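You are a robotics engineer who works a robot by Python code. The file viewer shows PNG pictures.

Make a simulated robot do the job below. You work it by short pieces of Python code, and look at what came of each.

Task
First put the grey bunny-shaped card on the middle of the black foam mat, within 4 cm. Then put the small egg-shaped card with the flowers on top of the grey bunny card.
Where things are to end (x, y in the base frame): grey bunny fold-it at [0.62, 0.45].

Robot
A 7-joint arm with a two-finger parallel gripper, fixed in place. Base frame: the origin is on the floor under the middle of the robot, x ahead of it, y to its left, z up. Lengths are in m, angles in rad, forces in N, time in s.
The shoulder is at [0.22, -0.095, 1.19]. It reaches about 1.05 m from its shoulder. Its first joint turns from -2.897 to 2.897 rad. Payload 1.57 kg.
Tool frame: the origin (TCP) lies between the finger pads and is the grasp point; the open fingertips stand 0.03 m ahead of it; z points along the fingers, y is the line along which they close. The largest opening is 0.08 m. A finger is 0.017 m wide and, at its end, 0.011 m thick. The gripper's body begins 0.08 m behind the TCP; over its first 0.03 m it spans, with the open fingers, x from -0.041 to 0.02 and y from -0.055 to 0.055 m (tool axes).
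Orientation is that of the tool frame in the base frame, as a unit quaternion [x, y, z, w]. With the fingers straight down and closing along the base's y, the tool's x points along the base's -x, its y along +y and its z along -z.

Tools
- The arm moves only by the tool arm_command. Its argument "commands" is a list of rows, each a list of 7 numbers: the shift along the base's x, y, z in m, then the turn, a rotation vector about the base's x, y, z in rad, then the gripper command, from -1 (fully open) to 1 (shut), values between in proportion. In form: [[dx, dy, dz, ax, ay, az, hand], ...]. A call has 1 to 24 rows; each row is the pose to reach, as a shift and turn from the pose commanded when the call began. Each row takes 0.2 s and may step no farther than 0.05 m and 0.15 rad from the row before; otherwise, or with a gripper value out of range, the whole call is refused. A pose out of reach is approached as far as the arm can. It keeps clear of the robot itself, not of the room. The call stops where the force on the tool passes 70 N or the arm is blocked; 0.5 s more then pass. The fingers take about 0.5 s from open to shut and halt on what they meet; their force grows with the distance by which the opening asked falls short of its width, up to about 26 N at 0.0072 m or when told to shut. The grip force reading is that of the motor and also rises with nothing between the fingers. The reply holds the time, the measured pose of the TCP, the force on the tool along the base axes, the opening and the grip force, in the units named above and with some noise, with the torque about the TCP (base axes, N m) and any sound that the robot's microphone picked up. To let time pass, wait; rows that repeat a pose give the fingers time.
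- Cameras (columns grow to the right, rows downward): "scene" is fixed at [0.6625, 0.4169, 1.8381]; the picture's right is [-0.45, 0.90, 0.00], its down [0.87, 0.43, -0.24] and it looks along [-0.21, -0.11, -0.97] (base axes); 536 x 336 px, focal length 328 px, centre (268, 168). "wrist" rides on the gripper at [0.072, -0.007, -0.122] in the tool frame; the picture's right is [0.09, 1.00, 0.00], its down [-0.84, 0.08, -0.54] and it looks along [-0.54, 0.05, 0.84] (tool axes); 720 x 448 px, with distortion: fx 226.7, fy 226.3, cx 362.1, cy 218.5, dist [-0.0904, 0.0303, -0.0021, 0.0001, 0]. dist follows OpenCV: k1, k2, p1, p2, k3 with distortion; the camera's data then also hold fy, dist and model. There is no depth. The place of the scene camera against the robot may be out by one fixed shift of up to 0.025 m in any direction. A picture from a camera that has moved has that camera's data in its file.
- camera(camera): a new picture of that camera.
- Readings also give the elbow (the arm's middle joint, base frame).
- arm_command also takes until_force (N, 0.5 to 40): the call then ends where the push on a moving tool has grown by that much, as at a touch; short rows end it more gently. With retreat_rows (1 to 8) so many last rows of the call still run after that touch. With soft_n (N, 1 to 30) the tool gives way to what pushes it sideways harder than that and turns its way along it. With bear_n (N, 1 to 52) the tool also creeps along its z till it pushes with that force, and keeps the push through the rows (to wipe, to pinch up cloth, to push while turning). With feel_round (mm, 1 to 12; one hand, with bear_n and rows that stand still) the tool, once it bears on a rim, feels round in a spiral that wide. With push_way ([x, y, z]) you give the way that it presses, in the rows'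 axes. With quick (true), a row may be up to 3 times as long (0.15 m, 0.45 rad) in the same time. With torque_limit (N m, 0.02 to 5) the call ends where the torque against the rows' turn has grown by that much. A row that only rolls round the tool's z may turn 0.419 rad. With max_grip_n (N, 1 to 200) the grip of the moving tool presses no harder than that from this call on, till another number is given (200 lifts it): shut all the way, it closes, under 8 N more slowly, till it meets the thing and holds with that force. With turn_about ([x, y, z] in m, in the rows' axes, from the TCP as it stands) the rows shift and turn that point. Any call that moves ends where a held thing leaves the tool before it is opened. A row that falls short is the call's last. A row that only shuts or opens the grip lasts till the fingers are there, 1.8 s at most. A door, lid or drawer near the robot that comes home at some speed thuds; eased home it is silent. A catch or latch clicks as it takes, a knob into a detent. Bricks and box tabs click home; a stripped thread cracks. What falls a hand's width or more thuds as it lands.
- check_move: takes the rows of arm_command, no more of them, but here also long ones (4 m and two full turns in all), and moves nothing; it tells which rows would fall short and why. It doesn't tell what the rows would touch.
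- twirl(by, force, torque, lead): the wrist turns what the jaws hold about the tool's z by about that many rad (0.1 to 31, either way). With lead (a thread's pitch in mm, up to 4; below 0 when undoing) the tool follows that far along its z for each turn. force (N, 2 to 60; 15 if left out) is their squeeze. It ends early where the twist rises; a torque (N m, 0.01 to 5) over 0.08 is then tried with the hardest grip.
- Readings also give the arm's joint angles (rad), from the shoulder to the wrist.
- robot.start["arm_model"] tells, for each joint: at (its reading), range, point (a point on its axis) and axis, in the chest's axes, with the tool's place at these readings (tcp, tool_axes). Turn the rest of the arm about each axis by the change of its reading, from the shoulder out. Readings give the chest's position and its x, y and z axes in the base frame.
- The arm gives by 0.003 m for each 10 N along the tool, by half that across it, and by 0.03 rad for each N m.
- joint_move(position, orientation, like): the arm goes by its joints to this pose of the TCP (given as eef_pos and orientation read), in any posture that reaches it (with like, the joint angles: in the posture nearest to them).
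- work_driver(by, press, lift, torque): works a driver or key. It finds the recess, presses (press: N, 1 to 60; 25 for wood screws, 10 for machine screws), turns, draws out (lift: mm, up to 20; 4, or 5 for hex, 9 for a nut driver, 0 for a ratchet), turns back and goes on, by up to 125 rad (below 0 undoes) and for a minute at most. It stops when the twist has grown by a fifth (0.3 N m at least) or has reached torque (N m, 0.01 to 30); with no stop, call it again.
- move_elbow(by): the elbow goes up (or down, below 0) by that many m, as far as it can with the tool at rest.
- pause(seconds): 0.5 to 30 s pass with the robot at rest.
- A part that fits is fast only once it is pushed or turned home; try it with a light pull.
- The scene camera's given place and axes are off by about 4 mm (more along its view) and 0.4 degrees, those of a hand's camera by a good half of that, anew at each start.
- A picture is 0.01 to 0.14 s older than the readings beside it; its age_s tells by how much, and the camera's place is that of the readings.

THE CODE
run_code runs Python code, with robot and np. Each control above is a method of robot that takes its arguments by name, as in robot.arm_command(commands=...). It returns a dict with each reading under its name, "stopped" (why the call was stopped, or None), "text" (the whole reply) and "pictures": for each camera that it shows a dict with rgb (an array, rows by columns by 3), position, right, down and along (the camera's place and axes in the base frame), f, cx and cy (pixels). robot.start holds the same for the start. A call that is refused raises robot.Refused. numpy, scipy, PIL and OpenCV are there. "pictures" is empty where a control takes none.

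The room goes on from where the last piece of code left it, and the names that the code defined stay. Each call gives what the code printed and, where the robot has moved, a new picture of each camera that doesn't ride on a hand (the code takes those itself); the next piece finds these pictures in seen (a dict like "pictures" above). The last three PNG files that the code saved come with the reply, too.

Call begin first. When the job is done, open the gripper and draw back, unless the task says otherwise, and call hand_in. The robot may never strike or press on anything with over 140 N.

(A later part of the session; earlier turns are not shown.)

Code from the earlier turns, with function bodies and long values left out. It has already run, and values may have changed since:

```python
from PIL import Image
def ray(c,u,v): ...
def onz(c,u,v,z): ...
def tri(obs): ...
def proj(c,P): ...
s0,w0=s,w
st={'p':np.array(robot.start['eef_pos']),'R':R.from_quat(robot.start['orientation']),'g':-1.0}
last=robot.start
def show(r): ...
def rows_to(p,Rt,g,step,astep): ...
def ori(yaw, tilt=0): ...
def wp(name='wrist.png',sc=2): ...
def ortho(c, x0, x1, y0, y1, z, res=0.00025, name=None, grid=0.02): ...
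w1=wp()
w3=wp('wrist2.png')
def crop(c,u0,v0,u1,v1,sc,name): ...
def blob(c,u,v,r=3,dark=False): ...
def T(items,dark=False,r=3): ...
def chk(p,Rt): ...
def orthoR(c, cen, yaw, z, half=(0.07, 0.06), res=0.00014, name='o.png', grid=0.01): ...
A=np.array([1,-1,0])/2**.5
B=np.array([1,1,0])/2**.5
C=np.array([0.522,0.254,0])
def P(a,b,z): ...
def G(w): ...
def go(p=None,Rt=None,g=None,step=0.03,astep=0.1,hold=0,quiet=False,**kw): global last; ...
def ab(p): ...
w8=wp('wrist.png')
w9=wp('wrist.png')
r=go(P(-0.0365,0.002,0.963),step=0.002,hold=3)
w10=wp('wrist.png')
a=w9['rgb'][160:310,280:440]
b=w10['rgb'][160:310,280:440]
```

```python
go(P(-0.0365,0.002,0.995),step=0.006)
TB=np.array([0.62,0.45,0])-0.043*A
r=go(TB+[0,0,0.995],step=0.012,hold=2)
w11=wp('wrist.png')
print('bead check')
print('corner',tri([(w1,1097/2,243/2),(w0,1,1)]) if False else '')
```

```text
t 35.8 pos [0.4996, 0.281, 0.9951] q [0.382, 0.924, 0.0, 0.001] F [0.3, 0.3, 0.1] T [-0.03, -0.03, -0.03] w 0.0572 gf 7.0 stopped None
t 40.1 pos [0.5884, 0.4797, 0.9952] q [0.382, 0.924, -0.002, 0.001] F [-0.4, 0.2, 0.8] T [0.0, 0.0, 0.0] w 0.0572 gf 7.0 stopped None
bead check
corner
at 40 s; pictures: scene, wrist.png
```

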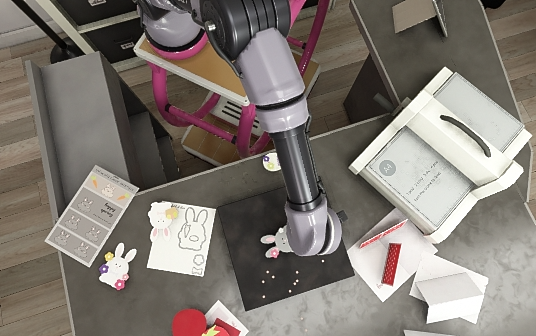

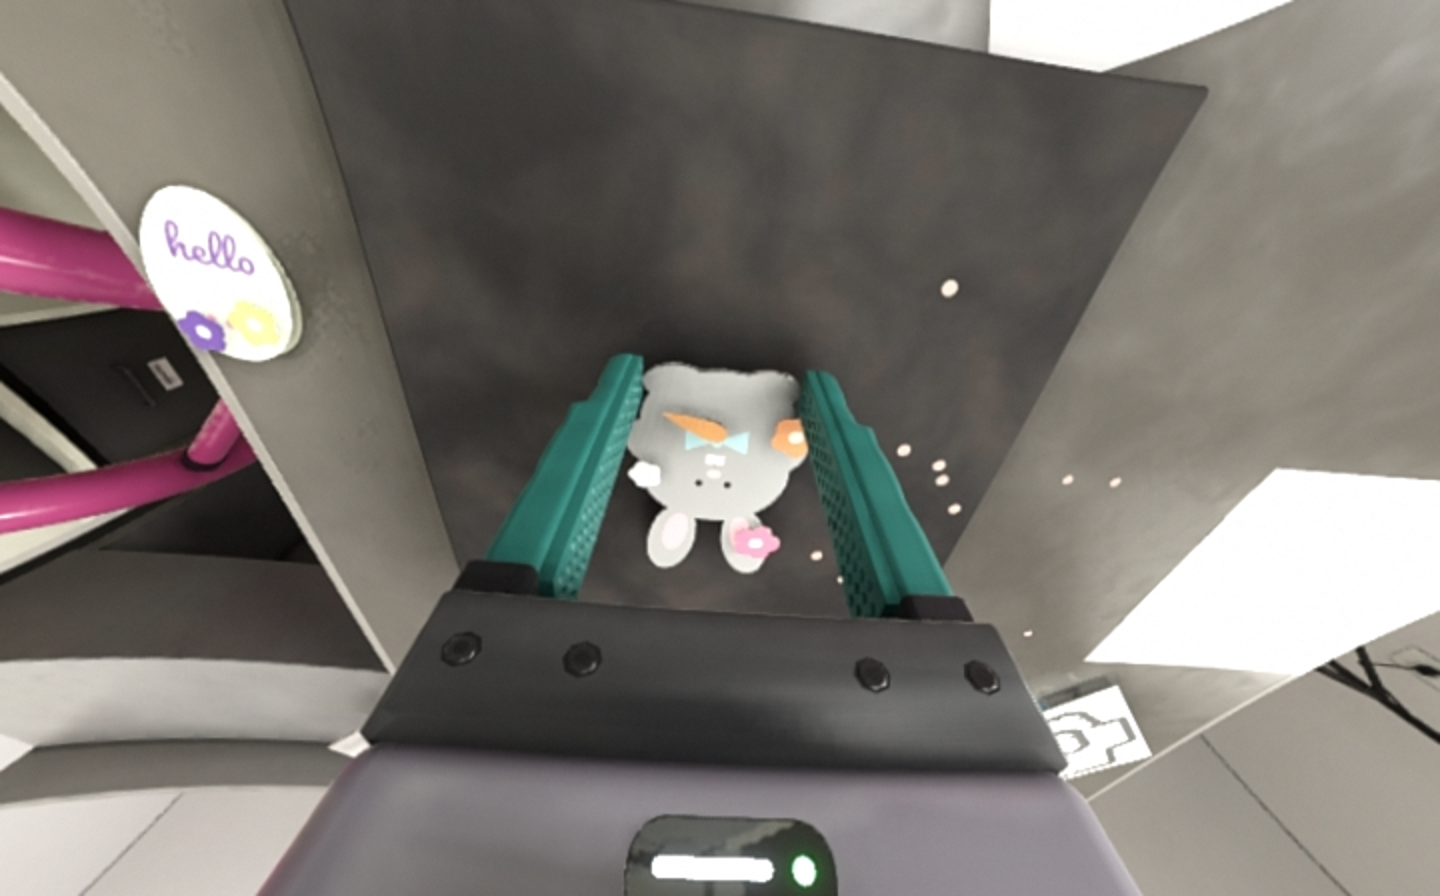

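```python
print('matcorner',tri([(w1,1185/2,567/2),(w11,1207/2,89/2)]),'bead',T([(w1,1074,570),(w11,949,288)]))
go(TB+[0,0,0.976],step=0.005)
r=go(TB+[0,0,0.954],step=0.001,until_force=2.5)
show(robot.pause(seconds=0.6))
w12=wp('wrist.png')
```

```text
matcorner (array([0.6166, 0.6558, 0.942 ]), [0.0007, 0.0007]) bead (array([0.6199, 0.563 , 0.9462]), [0.0004, 0.0004])
t 41.3 pos [0.59, 0.4793, 0.9754] q [0.382, 0.924, -0.002, 0.001] F [-0.9, -0.8, -0.6] T [0.02, -0.01, 0.0] w 0.0572 gf 6.8 stopped None
t 42.5 pos [0.59, 0.4797, 0.9736] q [0.382, 0.924, 0.0, 0.001] F [-1.0, 0.0, 0.4] T [0.0, -0.03, 0.0] w 0.0572 gf 7.3 stopped stopped in row 4: the force on the tool changed by as much as was asked; the commanded pose now lies on the row's line, as far along as the tool got
t 43.1 pos [0.5892, 0.4796, 0.9729] q [0.382, 0.924, -0.001, 0.001] F [0.3, -0.5, 0.4] T [0.03, -0.02, -0.01] w 0.0572 gf 7.0 stopped None
at 43 s; pictures: scene, wrist.png
```

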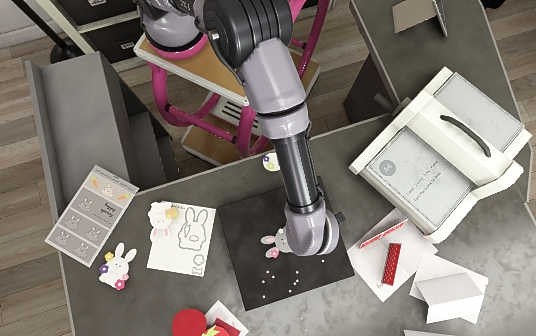

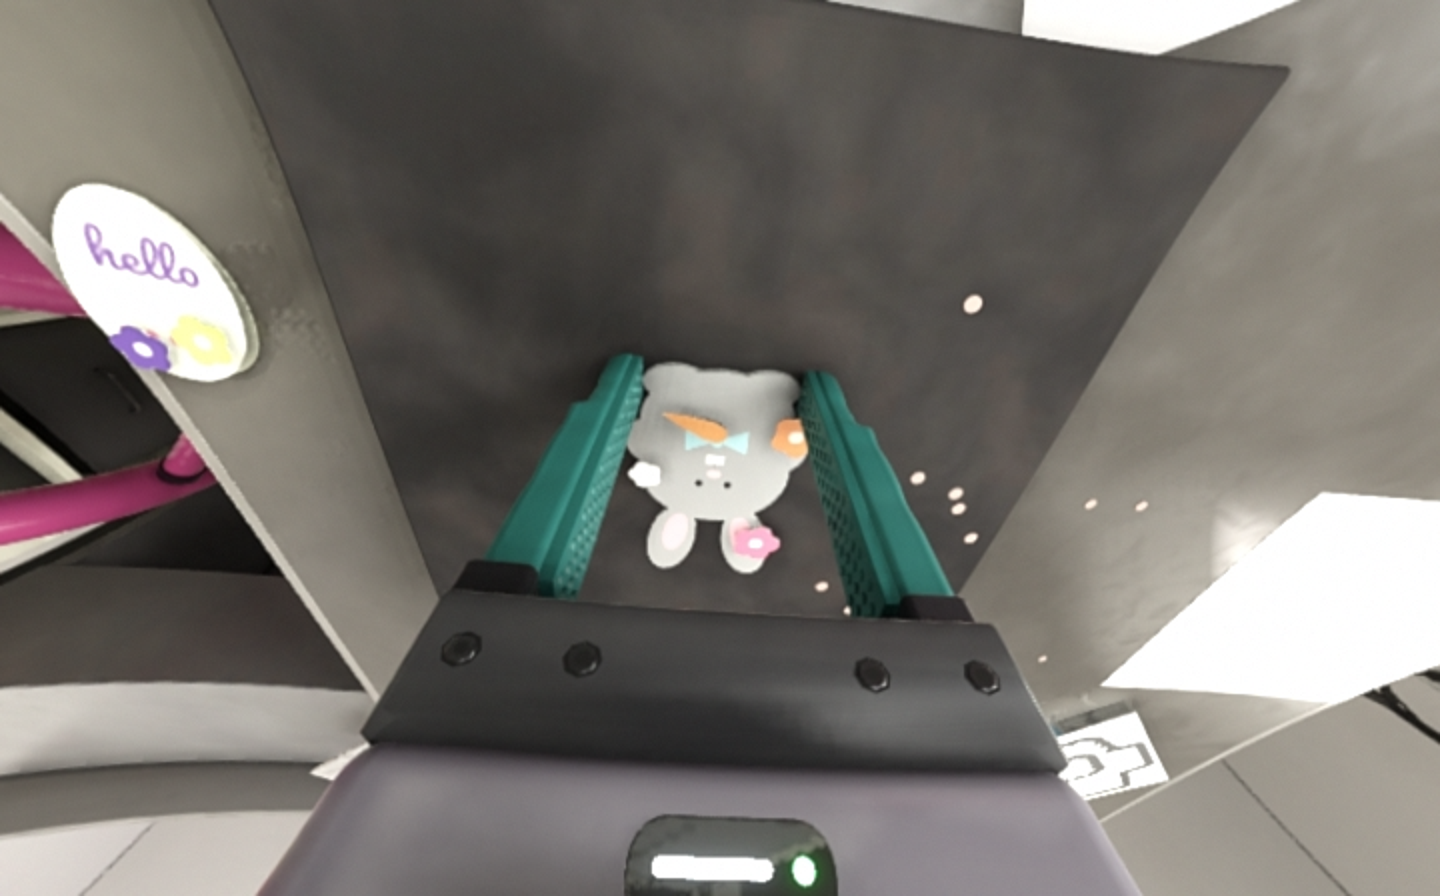

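```python
print(st['p'])
go(TB+[0,0,0.9733],hold=1)
go(g=G(0.070),hold=5)
go(TB+[0,0,0.995],step=0.005)
go(np.array([0.62,0.45,1.02])+0.03*A,hold=3)
w13=wp('wrist.png')
orthoR(w13,(0.62,0.45),-45,0.946,half=(0.07,0.07));
```

```text
[0.5896 0.4804 0.9736]
t 43.6 pos [0.5895, 0.4797, 0.9742] q [0.382, 0.924, -0.001, 0.001] F [-0.7, -0.3, 0.2] T [0.0, 0.01, -0.01] w 0.0572 gf 7.3 stopped None
t 45.4 pos [0.5895, 0.48, 0.9739] q [0.382, 0.924, -0.002, 0.001] F [-0.5, 0.2, 0.0] T [0.0, 0.0, -0.01] w 0.0698 gf 0.0 stopped None
t 46.7 pos [0.5888, 0.4789, 0.9945] q [0.382, 0.924, -0.002, 0.001] F [0.6, 0.5, -0.2] T [0.01, 0.02, 0.02] w 0.0698 gf 0.0 stopped None
t 48.0 pos [0.6417, 0.43, 1.0192] q [0.382, 0.924, -0.001, 0.0] F [0.2, -0.7, -1.3] T [0.0, -0.01, 0.01] w 0.0698 gf 0.1 stopped None
at 48 s; pictures: scene, wrist.png, o.png
```

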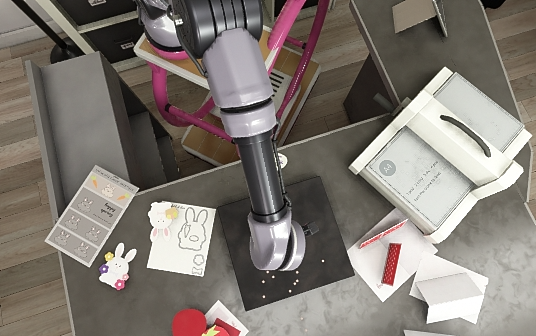

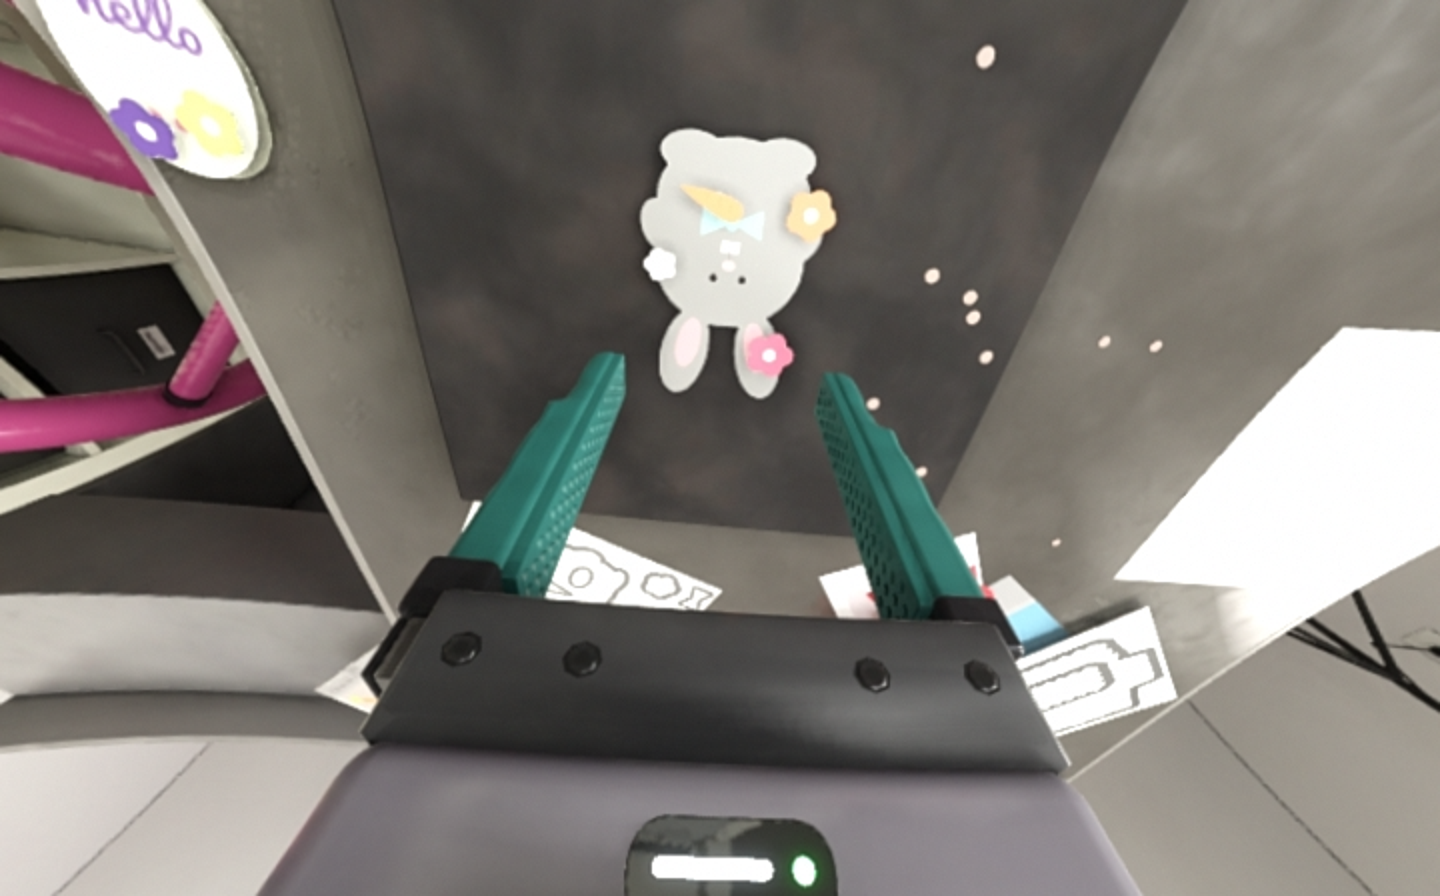

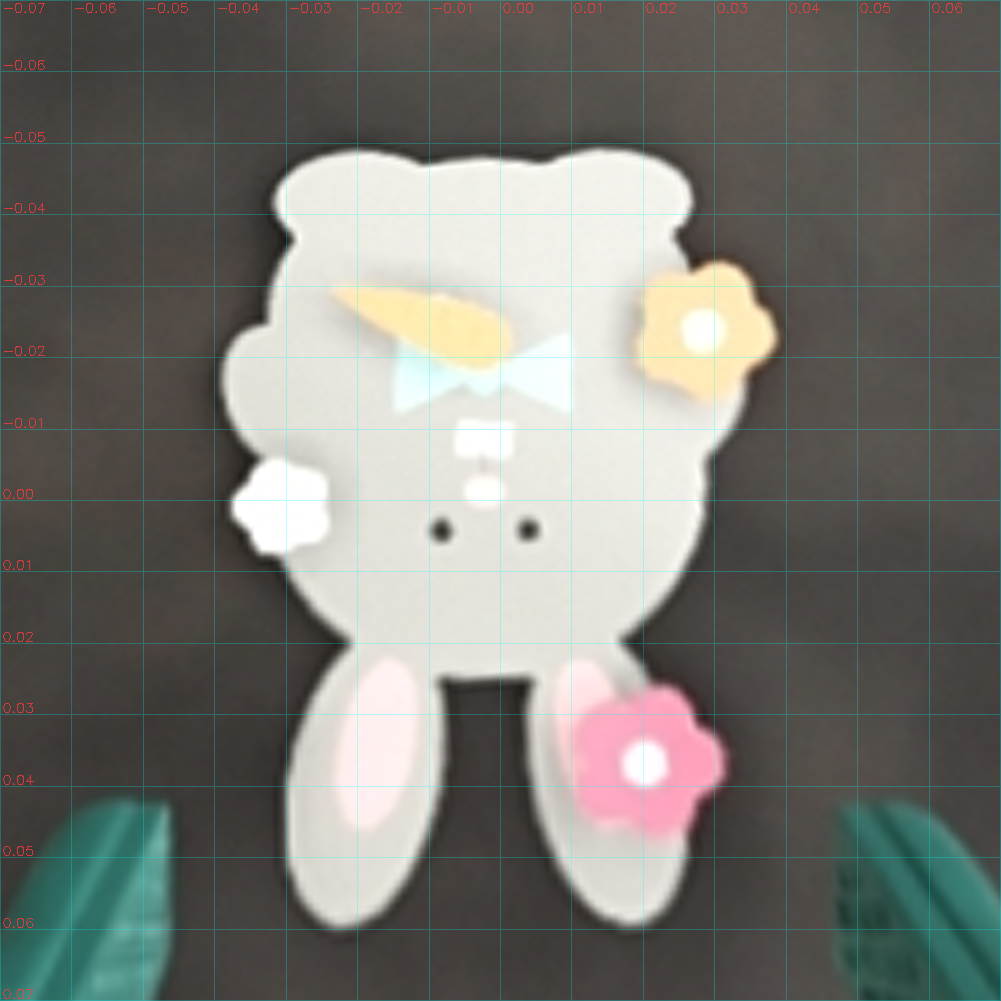

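```python
print('cart screw',tri([(s0,738/3,301/3),(w0,466/2,297/2),(w3,60/2,319/2)]))
E=np.array([0.43,0.325,0])
go(E+[0,0,1.02],step=0.025)
go(E+[0,0,0.98],step=0.01,hold=3)
w14=wp('wrist.png')
orthoR(w14,E,-45,0.926,half=(0.06,0.07));
```

```text
cart screw (array([0.326 , 0.1822, 0.9981]), [0.0045, 0.0019, 0.003])
t 50.6 pos [0.4317, 0.324, 1.0212] q [0.382, 0.924, -0.001, 0.001] F [-0.9, 0.0, 0.6] T [0.0, 0.02, -0.02] w 0.0698 gf 0.1 stopped None
t 52.2 pos [0.4292, 0.3228, 0.9804] q [0.382, 0.924, -0.001, 0.0] F [-0.2, -0.3, 0.0] T [0.01, -0.03, 0.0] w 0.0698 gf 0.1 stopped None
at 52 s; pictures: scene, wrist.png, o.png
```

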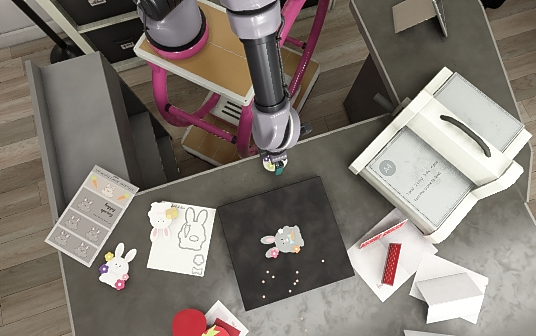

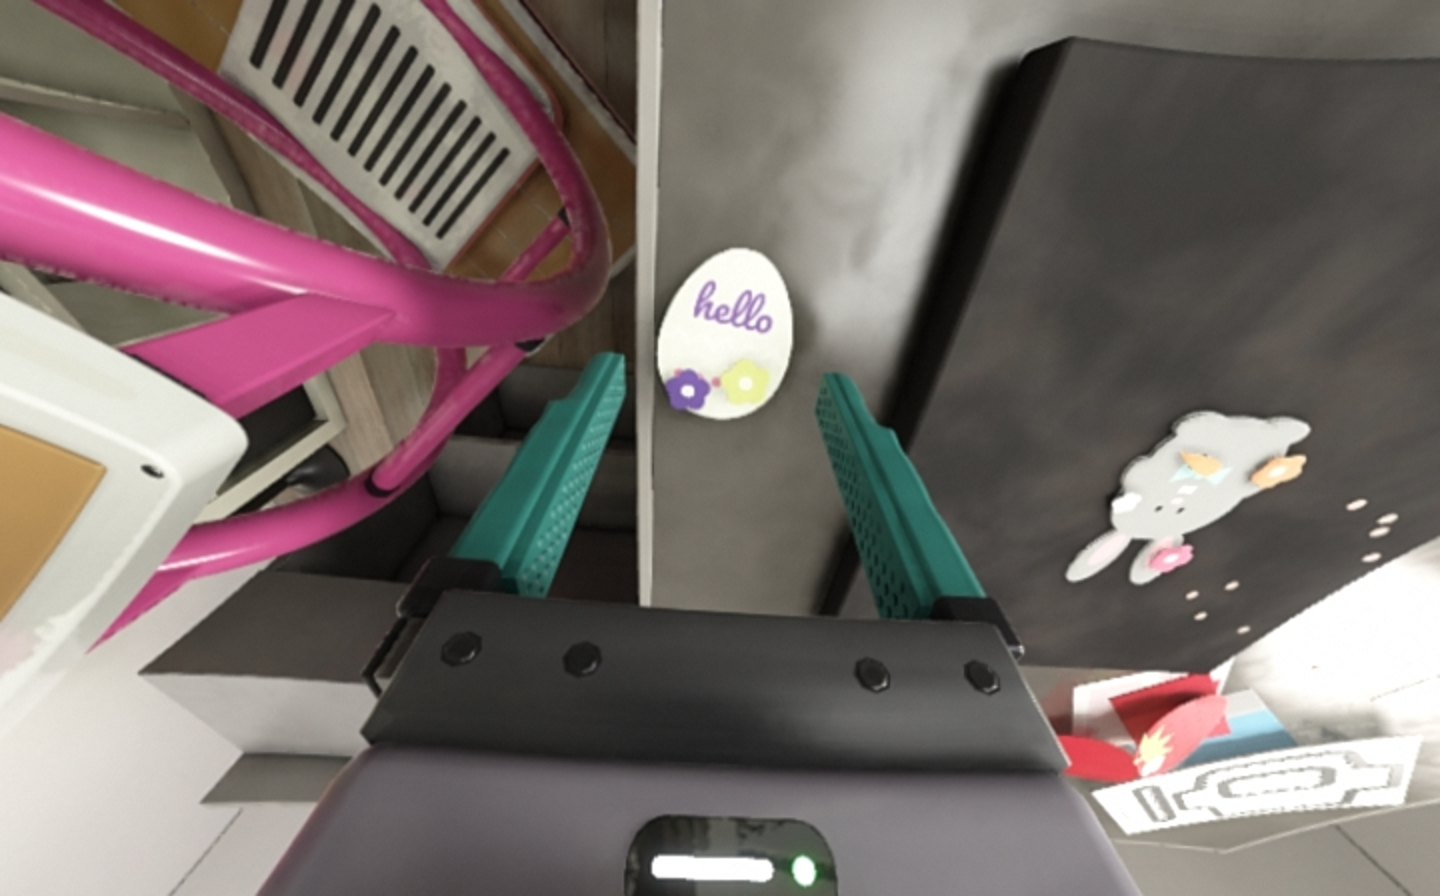

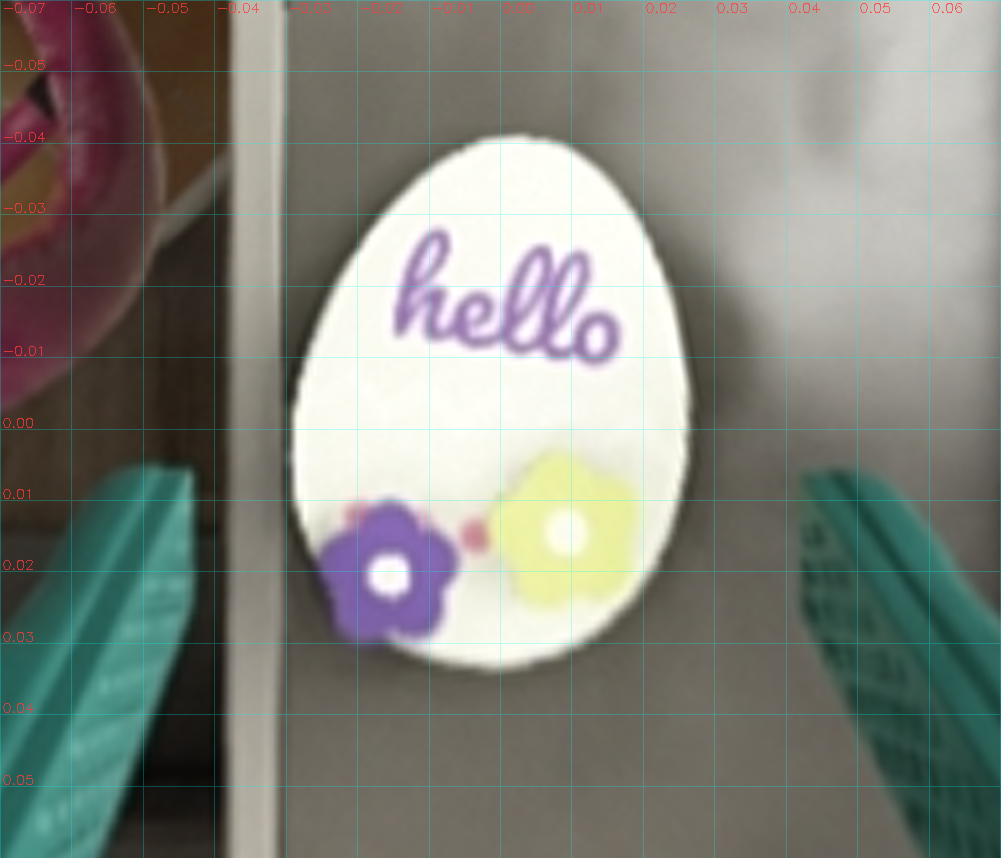

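```python
EG=E+0.0005*A-0.0002*B
go(EG+[0,0,0.972],ori(-53),hold=2,step=0.005)
w15=wp(None)
print(np.array(last['eef_pos'])-EG)
go(EG+[0,0,0.956],step=0.003,until_force=3)
if not last['stopped']: r=go(EG+[0,0,0.947],step=0.001,until_force=2.5)
show(robot.pause(seconds=0.6))
w16=wp('wrist.png')
orthoR(w16,E,-53,0.926,half=(0.06,0.07));
```

```text
t 53.1 pos [0.4307, 0.3224, 0.9706] q [0.447, 0.894, -0.002, 0.002] F [-0.8, -0.1, 0.2] T [-0.05, 0.01, -0.02] w 0.0698 gf 0.1 stopped None
[ 0.0005 -0.0021  0.9706]
t 54.7 pos [0.4287, 0.325, 0.956] q [0.446, 0.895, -0.001, 0.001] F [0.5, 0.1, -0.2] T [-0.03, -0.01, 0.03] w 0.0698 gf 0.1 stopped None
t 57.2 pos [0.4304, 0.3247, 0.9508] q [0.446, 0.895, -0.001, 0.001] F [-0.1, 0.9, -0.1] T [0.01, -0.04, -0.01] w 0.0701 gf 0.0 stopped stopped in row 10: the force on the tool changed by as much as was asked; the commanded pose now lies on the row's line, as far along as the tool got
t 57.8 pos [0.4304, 0.3248, 0.9508] q [0.446, 0.895, -0.001, 0.001] F [0.0, -0.4, 0.2] T [0.01, -0.01, -0.03] w 0.0703 gf 0.0 stopped None
at 58 s; pictures: scene, wrist.png, o.png
```

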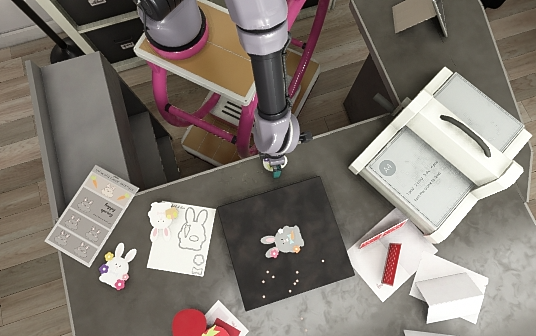

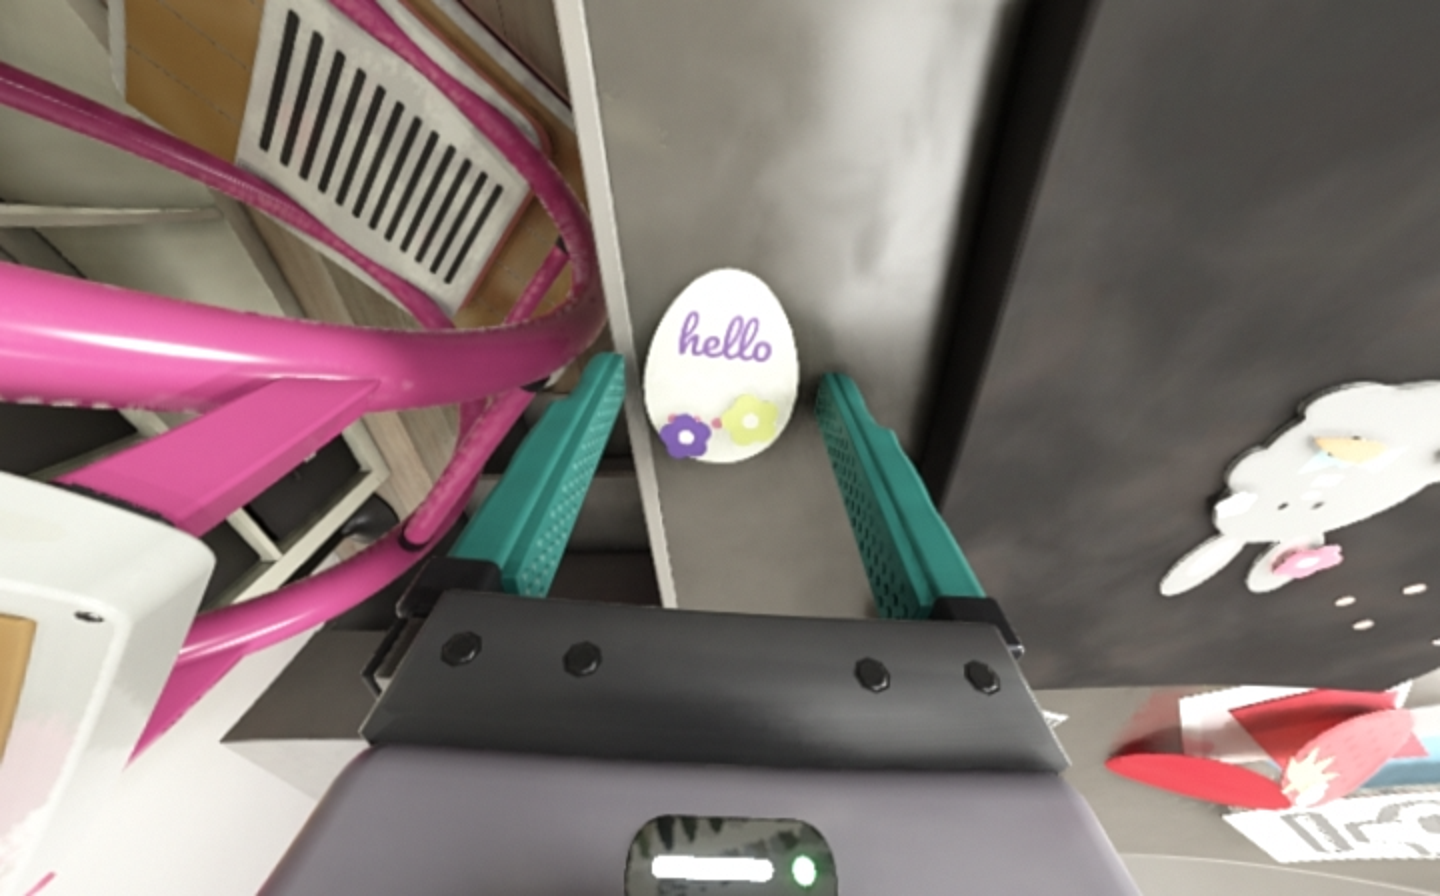

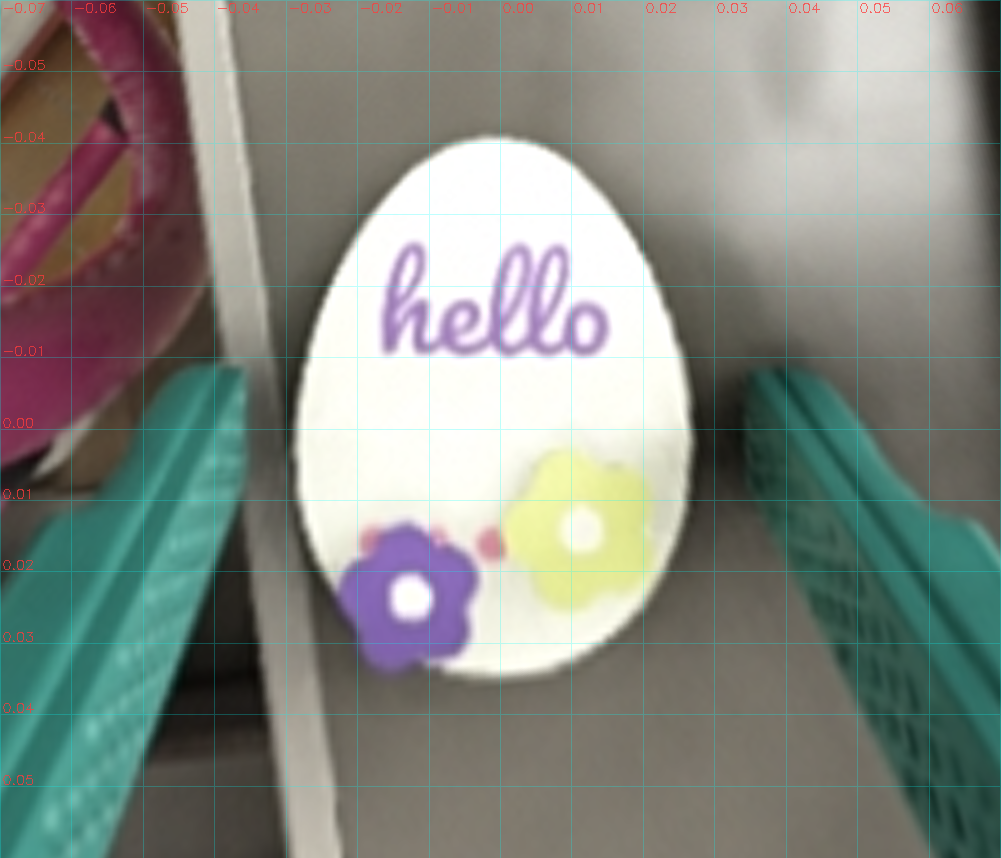

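```python
go(EG+[0,0,0.9511],hold=1)
r=go(g=1.0,hold=7,max_grip_n=6)
w17=wp(None)
r=go(EG+[0,0,0.964],step=0.002,hold=3)
w18=wp('wrist.png')
a=w17['rgb'][110:260,280:440];b=w18['rgb'][110:260,280:440]
Image.fromarray(np.hstack([a,b])).resize((1600,750),Image.LANCZOS).save('c1.png')
```

```text
t 58.3 pos [0.4304, 0.3248, 0.9508] q [0.446, 0.895, -0.001, 0.001] F [0.5, -0.5, 0.8] T [-0.02, 0.0, 0.01] w 0.0703 gf 0.0 stopped None
t 61.5 pos [0.4306, 0.3242, 0.9511] q [0.446, 0.895, 0.0, -0.001] F [-0.5, 1.4, 2.0] T [-0.01, 0.06, 0.0] w 0.0528 gf 6.6 stopped None
t 63.6 pos [0.4303, 0.3226, 0.9621] q [0.446, 0.895, 0.0, 0.0] F [0.2, -0.1, -0.3] T [0.0, -0.01, -0.01] w 0.0527 gf 7.1 stopped None
at 64 s; pictures: scene, wrist.png, c1.png
```

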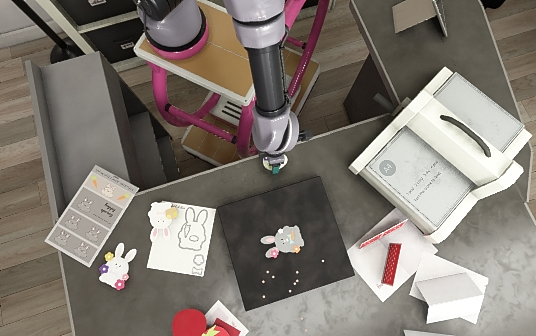

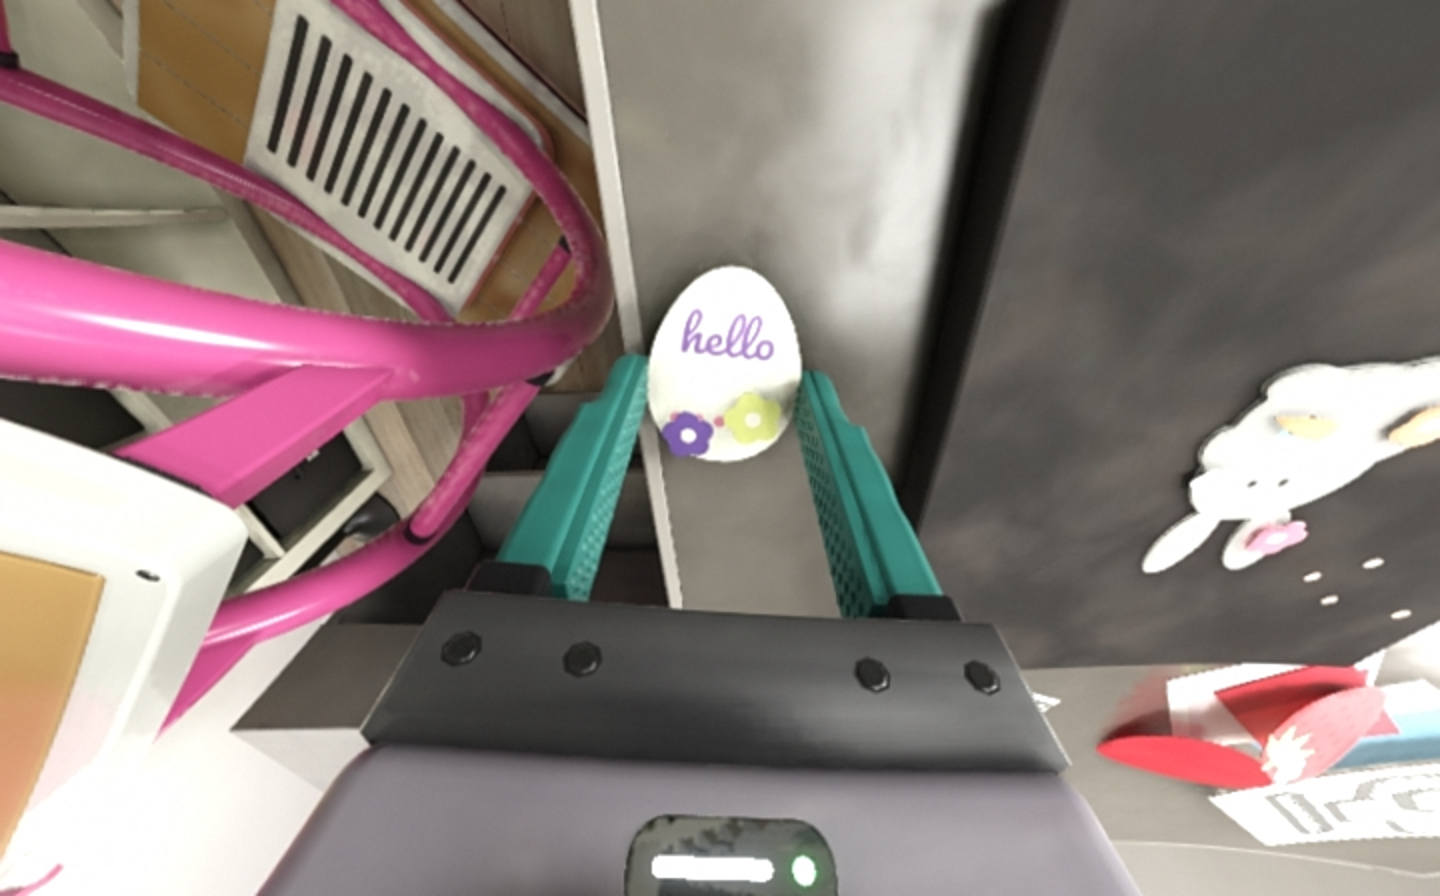

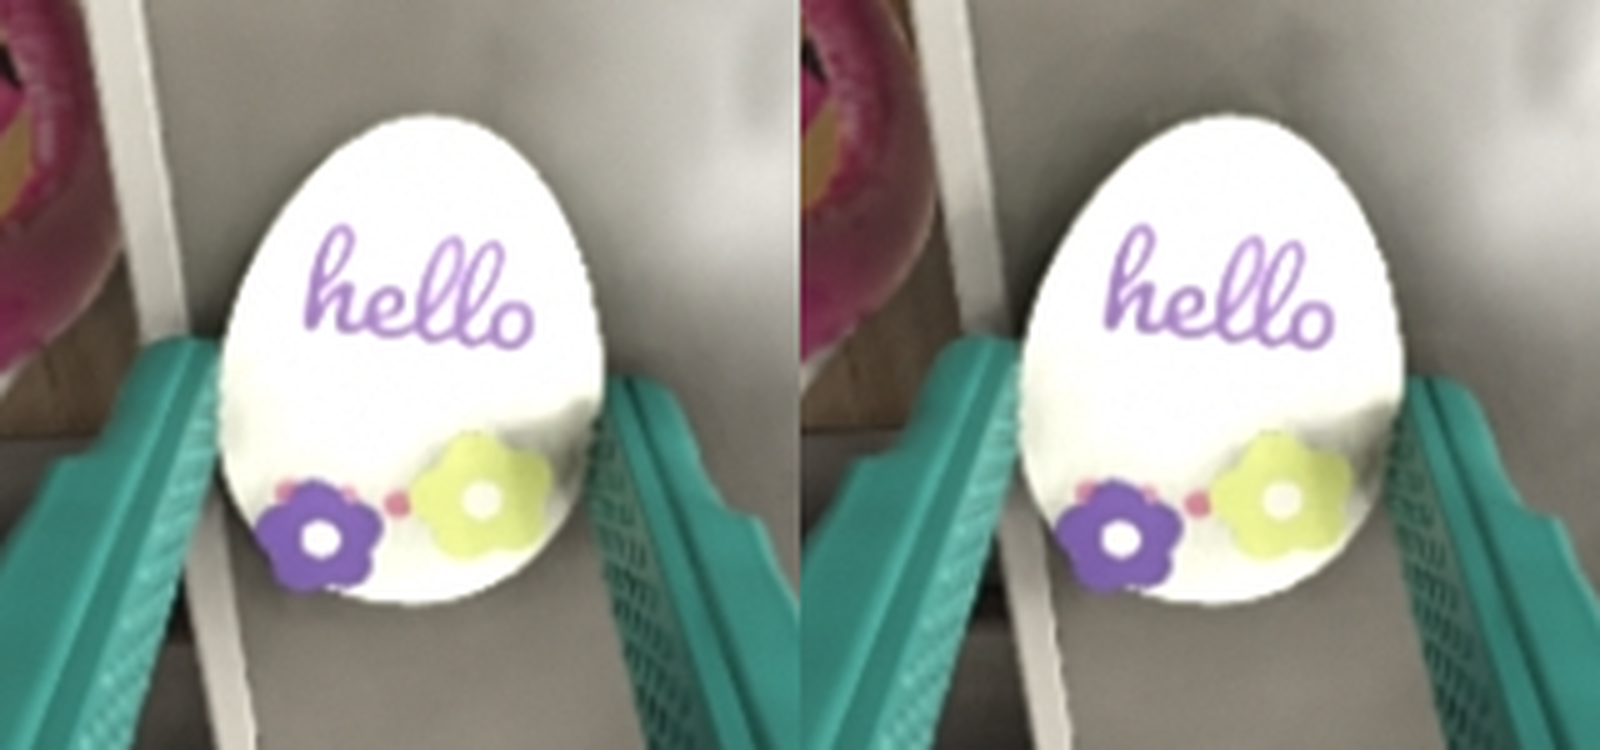

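```python
go(EG+[0,0,1.005],step=0.006)
TE=np.array([0.62,0.45,0])-0.004*A-0.001*B
go(TE+[0,0,1.005],ori(-45),step=0.012)
go(TE+[0,0,0.992],step=0.004,hold=3)
w19=wp('wrist.png')
```

```text
t 65.4 pos [0.4284, 0.3233, 1.0046] q [0.446, 0.895, 0.0, 0.0] F [0.0, 0.8, 0.4] T [0.03, -0.02, -0.02] w 0.0527 gf 6.9 stopped None
t 69.6 pos [0.6156, 0.4529, 1.0045] q [0.384, 0.923, -0.001, 0.0] F [0.7, -0.1, 0.4] T [0.0, -0.02, -0.03] w 0.0527 gf 6.4 stopped None
t 71.1 pos [0.6163, 0.4518, 0.9913] q [0.384, 0.923, -0.001, 0.0] F [0.5, 0.6, -0.4] T [-0.01, 0.04, -0.04] w 0.0527 gf 6.9 stopped None
at 71 s; pictures: scene, wrist.png
```

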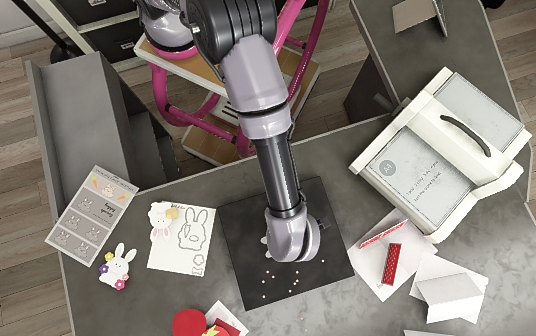

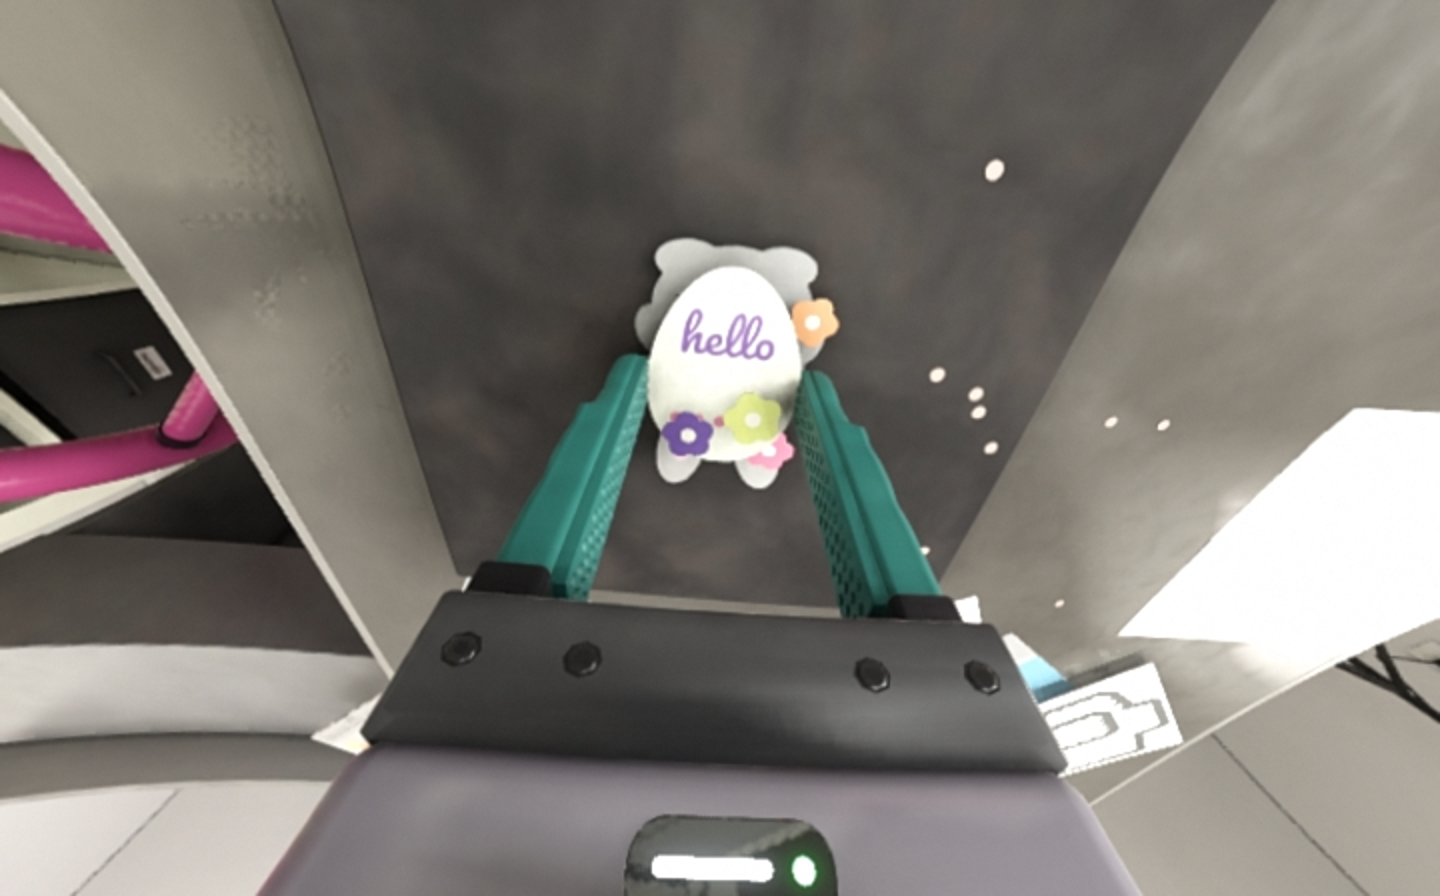

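```python
r=go(TE+[0,0,0.974],step=0.001,until_force=2.0)
show(robot.pause(seconds=0.6))
w20=wp('wrist.png')
a=w19['rgb'][110:260,280:440];b=w20['rgb'][110:260,280:440]
Image.fromarray(np.hstack([a,b])).resize((1600,750),Image.LANCZOS).save('c1.png')
```

```text
t 75.0 pos [0.6168, 0.4523, 0.9786] q [0.384, 0.923, -0.001, 0.0] F [0.4, 0.5, 2.2] T [-0.01, 0.04, 0.02] w 0.0527 gf 7.0 stopped stopped in row 17: the force on the tool changed by as much as was asked; the commanded pose now lies on the row's line, as far along as the tool got
t 75.6 pos [0.6167, 0.4523, 0.9786] q [0.384, 0.923, -0.001, 0.0] F [-0.2, 0.2, 1.1] T [-0.02, 0.01, -0.01] w 0.0527 gf 7.0 stopped None
at 76 s; pictures: scene, wrist.png, c1.png
```

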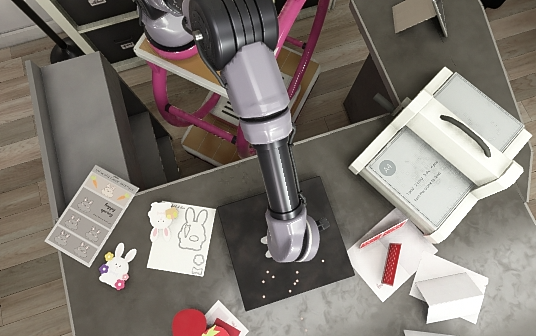

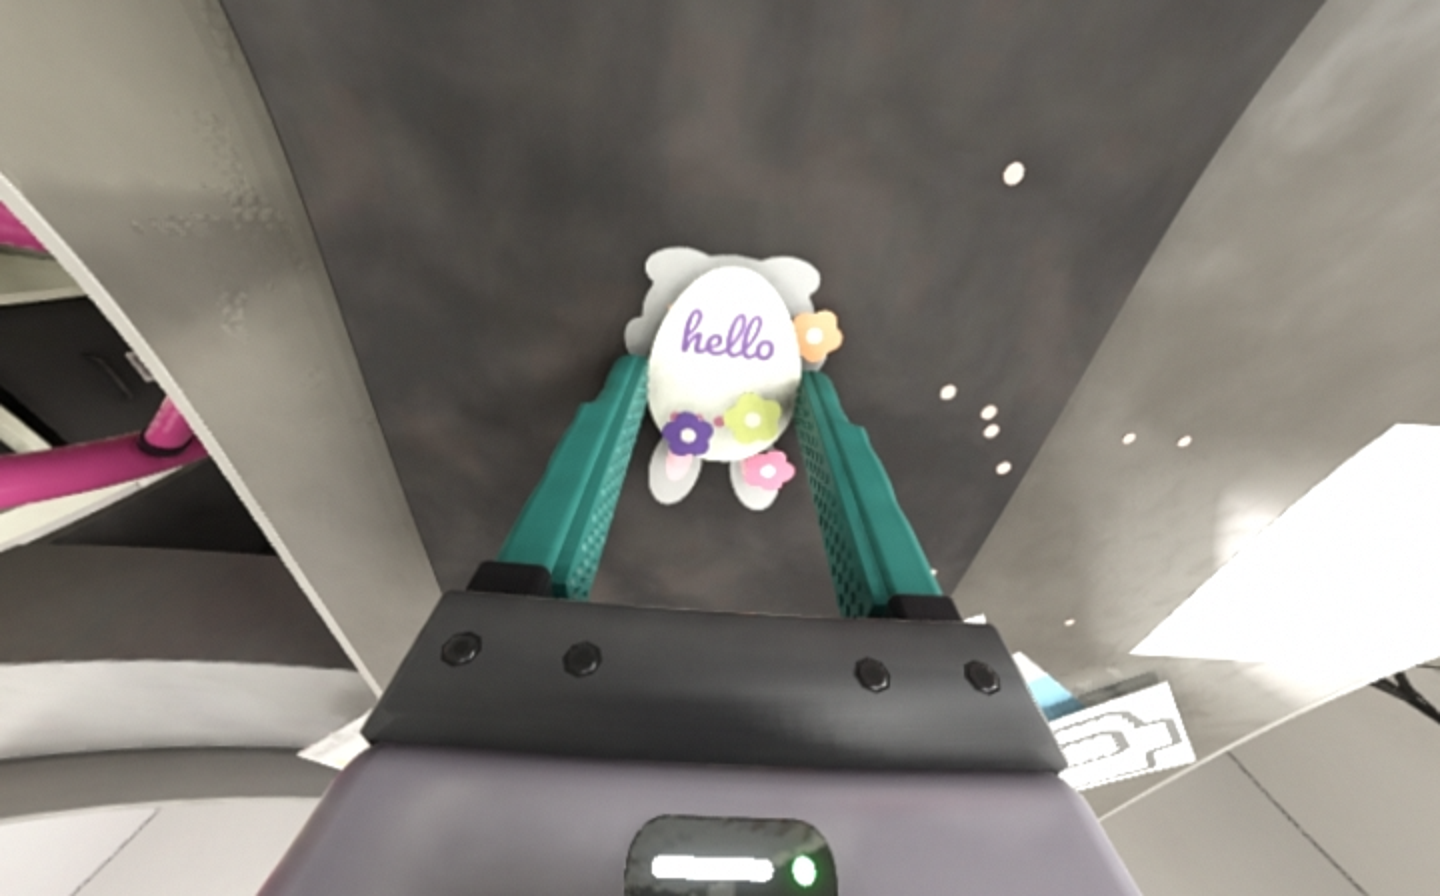

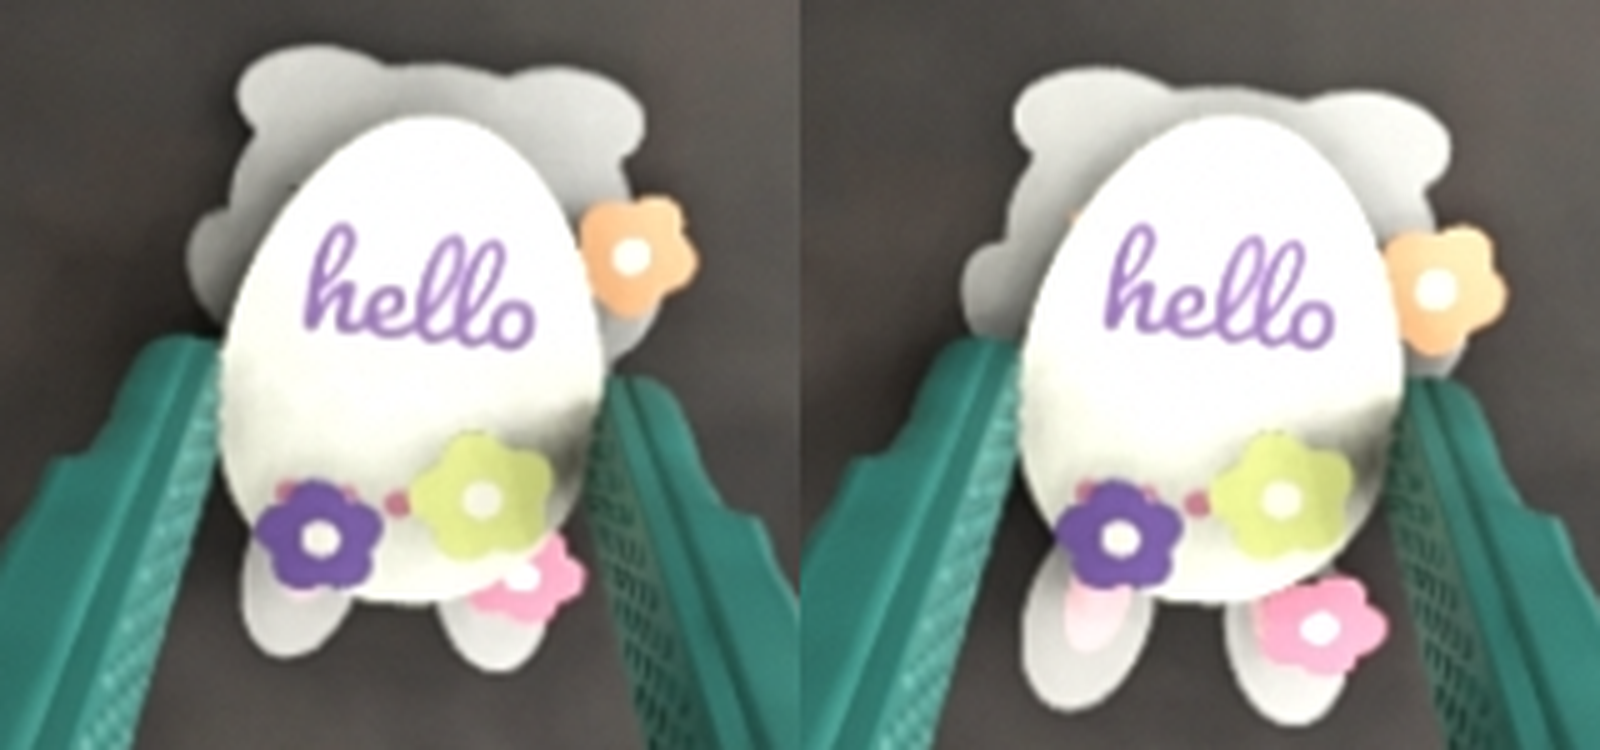

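```python
go(TE+[0,0,0.9795],hold=2)
go(g=G(0.066),hold=5)
go(TE+[0,0,1.0],step=0.004)
go(np.array([0.62,0.45,1.02])+0.03*A,g=-1.0,hold=3)
w21=wp('wrist.png')
orthoR(w21,(0.62,0.45),-45,0.950,half=(0.07,0.07));
```

```text
t 76.3 pos [0.6179, 0.452, 0.9777] q [0.384, 0.923, 0.0, 0.0] F [0.5, 0.0, -0.1] T [0.0, 0.0, -0.01] w 0.0527 gf 6.6 stopped None
t 78.1 pos [0.6175, 0.452, 0.9781] q [0.384, 0.923, -0.001, 0.0] F [-0.3, -0.4, 0.4] T [0.01, -0.04, 0.02] w 0.0659 gf 0.0 stopped None
t 79.6 pos [0.615, 0.4506, 0.9984] q [0.384, 0.923, -0.001, 0.0] F [0.8, 0.3, -1.2] T [0.01, -0.01, -0.04] w 0.0659 gf 0.1 stopped None
t 80.7 pos [0.6396, 0.4294, 1.0202] q [0.384, 0.923, -0.002, -0.001] F [0.0, 0.2, 0.0] T [0.02, 0.03, -0.05] w 0.0798 gf 0.1 stopped None
at 81 s; pictures: scene, wrist.png, o.png
```

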